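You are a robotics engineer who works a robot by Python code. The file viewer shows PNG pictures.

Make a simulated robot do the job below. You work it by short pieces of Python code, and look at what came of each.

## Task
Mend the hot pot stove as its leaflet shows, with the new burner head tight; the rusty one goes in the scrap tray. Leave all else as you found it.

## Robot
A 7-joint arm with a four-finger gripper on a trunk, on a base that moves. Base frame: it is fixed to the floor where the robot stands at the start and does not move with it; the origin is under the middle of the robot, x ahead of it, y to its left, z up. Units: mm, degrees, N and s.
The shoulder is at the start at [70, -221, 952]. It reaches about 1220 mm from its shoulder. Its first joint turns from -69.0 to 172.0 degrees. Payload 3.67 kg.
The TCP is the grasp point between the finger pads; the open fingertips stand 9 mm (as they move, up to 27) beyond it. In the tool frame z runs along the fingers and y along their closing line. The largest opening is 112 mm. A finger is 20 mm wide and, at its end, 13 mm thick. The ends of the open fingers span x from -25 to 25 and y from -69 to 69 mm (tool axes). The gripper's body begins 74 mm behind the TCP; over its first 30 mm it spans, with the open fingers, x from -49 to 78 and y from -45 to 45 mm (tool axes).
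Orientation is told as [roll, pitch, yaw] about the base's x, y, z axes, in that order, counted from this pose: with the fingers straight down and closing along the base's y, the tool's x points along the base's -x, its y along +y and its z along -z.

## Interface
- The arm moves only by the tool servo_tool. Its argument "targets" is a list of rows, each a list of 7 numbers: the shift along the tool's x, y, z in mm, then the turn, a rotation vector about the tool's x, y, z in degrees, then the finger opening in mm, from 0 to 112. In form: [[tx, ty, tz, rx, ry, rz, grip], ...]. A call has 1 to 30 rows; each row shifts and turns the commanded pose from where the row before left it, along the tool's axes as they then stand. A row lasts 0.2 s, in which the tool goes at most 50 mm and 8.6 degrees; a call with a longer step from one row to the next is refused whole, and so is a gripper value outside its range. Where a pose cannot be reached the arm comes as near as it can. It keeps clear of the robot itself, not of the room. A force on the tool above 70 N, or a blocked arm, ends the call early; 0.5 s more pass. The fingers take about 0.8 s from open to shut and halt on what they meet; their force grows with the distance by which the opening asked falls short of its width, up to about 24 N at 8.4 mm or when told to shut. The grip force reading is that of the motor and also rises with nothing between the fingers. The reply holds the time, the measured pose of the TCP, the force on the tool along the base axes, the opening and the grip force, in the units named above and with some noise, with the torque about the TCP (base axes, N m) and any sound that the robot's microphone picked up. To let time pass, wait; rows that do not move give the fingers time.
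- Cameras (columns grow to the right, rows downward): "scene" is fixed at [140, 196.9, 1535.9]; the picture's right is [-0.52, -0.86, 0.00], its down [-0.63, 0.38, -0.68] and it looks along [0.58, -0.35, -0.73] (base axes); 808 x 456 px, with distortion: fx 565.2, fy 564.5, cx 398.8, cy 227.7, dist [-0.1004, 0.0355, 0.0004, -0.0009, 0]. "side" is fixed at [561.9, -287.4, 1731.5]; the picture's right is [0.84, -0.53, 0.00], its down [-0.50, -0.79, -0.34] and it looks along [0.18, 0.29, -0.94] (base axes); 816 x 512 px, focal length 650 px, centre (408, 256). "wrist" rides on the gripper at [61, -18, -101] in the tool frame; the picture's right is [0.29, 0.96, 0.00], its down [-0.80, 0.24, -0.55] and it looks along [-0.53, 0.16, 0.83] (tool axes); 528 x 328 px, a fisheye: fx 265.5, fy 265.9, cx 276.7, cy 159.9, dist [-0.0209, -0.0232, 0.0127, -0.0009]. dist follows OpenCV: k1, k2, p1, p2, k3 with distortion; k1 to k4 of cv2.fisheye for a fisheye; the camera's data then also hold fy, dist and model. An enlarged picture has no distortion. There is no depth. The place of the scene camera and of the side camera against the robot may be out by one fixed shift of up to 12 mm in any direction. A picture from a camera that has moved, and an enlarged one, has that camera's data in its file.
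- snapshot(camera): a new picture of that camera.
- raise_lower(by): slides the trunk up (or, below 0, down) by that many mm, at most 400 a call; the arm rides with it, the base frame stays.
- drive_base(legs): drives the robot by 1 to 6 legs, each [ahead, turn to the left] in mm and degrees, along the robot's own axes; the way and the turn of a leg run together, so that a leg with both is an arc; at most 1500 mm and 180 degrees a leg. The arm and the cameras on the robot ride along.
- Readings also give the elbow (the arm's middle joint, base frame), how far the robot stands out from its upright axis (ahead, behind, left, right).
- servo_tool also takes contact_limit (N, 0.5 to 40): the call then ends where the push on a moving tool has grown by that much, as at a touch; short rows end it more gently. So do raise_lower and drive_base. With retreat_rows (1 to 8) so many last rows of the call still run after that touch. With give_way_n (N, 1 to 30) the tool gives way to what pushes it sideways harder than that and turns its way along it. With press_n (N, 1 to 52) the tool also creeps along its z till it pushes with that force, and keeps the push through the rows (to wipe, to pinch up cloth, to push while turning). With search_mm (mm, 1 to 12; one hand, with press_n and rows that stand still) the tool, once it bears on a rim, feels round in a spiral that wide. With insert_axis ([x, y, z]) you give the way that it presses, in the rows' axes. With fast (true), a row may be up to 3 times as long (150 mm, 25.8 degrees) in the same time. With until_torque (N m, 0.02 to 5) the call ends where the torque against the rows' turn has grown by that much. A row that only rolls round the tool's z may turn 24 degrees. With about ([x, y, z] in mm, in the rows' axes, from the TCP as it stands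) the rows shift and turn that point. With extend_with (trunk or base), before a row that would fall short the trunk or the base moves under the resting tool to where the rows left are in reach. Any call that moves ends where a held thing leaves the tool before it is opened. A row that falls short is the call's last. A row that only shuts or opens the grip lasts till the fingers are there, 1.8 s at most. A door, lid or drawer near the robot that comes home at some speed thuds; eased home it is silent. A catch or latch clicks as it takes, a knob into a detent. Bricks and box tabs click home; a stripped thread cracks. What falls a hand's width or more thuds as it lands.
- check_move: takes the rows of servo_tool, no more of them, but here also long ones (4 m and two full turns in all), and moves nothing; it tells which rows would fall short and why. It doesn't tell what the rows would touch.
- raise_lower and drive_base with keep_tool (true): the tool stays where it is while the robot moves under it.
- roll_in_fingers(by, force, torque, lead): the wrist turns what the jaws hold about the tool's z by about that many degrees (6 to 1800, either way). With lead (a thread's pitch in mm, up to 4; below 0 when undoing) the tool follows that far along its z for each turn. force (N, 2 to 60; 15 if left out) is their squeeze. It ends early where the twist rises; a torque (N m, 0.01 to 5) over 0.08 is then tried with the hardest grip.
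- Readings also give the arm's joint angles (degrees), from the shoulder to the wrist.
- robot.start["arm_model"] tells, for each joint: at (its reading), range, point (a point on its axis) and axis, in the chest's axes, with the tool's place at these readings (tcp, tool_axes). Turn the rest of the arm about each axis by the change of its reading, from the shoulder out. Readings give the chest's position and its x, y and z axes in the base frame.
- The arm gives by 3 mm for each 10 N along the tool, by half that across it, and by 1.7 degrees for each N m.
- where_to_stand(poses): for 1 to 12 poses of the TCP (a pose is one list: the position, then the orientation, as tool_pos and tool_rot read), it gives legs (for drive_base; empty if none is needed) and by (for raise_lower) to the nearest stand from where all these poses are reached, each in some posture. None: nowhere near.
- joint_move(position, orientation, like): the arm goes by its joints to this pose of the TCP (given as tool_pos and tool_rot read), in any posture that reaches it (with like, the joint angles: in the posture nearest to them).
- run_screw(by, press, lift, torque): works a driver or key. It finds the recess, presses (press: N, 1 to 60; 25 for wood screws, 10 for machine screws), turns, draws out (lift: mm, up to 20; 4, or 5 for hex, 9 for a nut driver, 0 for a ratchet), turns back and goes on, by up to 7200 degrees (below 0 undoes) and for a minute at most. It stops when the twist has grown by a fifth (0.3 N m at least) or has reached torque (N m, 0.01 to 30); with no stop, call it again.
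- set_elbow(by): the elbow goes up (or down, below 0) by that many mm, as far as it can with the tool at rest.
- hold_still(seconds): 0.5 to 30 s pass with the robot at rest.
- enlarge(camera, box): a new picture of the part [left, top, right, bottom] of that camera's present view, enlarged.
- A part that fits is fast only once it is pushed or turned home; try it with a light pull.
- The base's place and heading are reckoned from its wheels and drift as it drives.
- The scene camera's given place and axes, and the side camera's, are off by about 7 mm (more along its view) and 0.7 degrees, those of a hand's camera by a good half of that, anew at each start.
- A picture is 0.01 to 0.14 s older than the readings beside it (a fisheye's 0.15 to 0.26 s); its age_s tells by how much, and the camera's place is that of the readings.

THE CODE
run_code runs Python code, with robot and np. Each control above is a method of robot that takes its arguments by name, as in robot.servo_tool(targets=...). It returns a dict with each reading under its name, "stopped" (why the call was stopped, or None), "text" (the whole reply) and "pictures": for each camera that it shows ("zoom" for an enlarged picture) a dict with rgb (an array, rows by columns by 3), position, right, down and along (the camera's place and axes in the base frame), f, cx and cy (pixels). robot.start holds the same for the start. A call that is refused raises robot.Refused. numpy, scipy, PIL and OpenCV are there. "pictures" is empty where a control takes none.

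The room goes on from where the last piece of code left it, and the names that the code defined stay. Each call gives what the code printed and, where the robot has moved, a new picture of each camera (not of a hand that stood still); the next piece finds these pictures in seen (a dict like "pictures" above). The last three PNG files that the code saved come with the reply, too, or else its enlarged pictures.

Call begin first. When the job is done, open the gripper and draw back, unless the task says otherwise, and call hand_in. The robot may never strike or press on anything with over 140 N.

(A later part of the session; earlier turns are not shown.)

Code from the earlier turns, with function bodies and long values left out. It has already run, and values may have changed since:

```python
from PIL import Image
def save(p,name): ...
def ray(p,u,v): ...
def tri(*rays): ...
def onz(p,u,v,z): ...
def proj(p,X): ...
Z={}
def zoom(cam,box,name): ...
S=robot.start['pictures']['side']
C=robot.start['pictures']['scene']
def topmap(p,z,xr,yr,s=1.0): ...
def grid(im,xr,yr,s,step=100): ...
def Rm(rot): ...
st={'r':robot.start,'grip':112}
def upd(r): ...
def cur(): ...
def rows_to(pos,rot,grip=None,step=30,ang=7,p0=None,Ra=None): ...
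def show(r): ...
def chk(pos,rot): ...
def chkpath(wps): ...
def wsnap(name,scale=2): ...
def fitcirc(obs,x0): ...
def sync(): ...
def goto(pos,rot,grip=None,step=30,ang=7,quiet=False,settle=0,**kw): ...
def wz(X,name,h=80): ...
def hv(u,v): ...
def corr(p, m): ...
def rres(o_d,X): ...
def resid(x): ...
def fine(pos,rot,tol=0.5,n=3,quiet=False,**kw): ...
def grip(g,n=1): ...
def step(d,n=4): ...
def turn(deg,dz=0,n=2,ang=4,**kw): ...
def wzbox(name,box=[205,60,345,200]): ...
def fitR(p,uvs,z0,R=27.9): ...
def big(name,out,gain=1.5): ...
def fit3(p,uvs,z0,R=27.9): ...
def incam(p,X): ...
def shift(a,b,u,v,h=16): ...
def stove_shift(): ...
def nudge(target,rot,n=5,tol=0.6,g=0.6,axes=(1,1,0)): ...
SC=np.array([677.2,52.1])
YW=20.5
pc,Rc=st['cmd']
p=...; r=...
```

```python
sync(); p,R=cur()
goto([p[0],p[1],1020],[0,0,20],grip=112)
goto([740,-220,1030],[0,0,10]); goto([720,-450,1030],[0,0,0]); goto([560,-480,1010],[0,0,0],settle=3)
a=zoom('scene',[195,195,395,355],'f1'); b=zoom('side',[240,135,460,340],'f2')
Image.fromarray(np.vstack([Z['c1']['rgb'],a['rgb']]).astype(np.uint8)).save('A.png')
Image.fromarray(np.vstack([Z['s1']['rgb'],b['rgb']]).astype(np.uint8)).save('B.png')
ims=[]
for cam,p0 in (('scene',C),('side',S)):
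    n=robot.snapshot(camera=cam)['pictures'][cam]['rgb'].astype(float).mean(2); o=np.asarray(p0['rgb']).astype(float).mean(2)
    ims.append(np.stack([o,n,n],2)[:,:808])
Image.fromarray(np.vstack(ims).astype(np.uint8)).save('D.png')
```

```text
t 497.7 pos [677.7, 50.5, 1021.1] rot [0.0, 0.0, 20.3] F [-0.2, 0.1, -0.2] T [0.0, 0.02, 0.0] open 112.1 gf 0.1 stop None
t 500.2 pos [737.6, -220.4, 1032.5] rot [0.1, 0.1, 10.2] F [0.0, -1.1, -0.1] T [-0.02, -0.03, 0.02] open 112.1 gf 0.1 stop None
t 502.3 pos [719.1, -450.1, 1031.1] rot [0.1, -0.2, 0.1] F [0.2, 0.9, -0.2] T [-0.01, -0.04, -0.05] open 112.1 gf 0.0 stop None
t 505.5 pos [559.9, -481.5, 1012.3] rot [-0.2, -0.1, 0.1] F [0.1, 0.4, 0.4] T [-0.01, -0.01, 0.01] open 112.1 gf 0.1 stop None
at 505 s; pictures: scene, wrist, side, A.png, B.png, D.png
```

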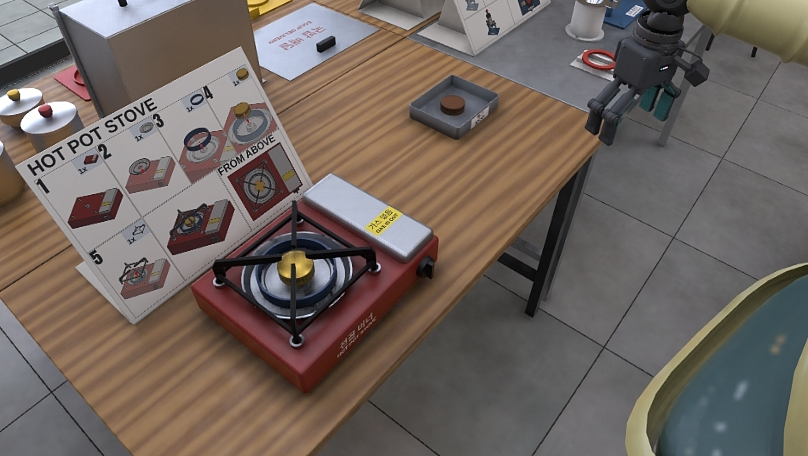

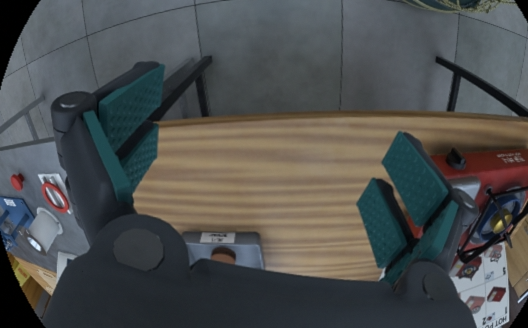

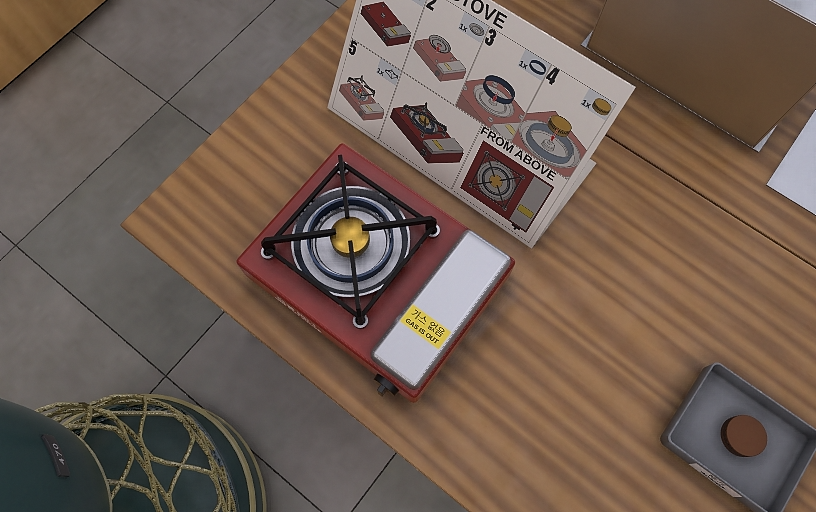

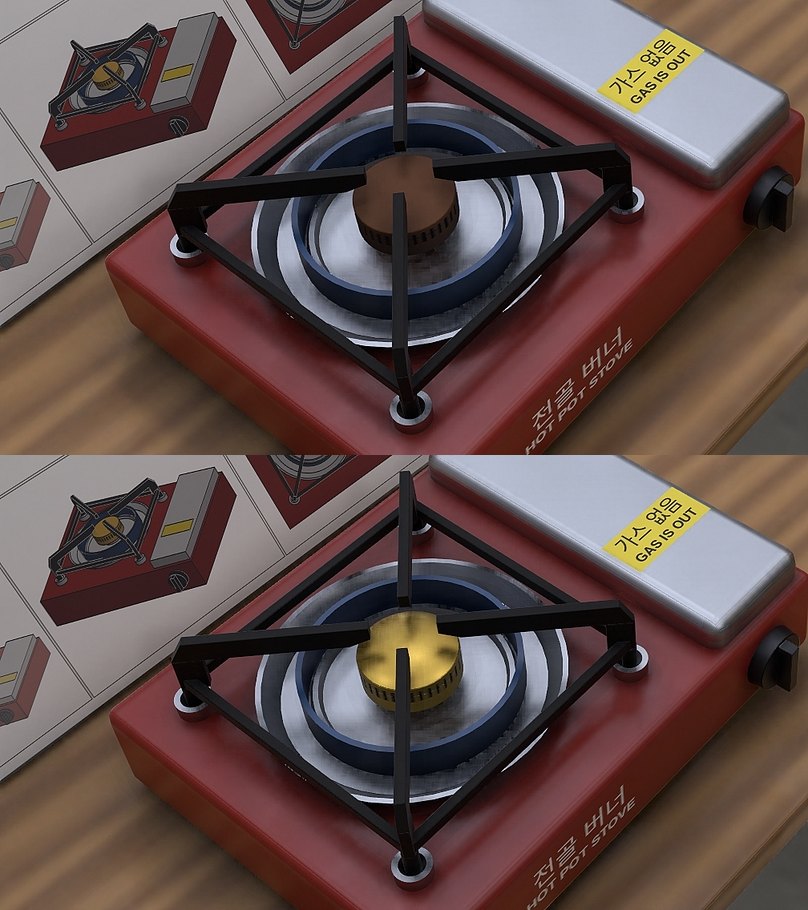

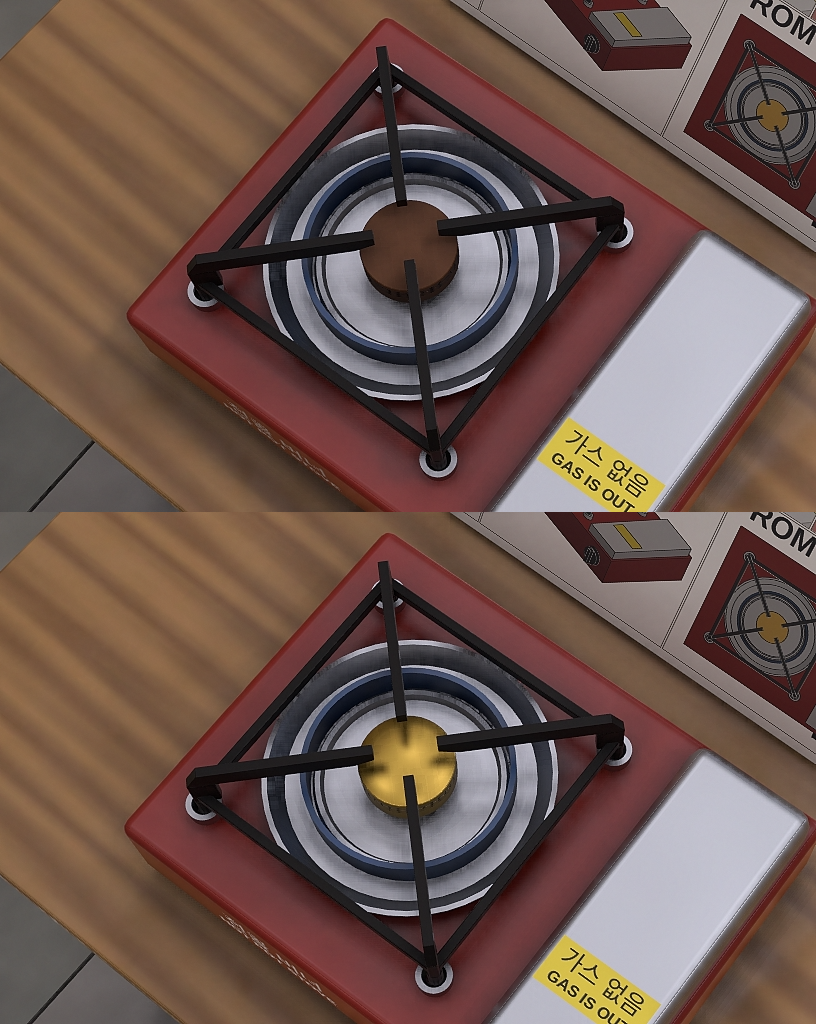

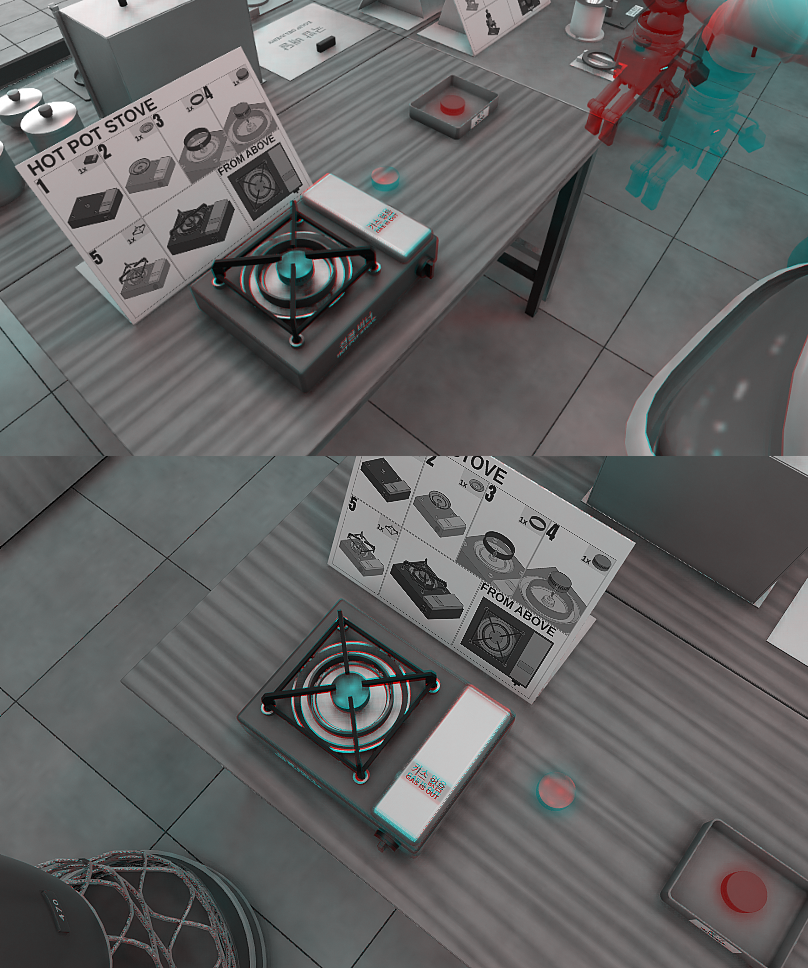

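Request:
hand_in()

```text
Handed in.
```

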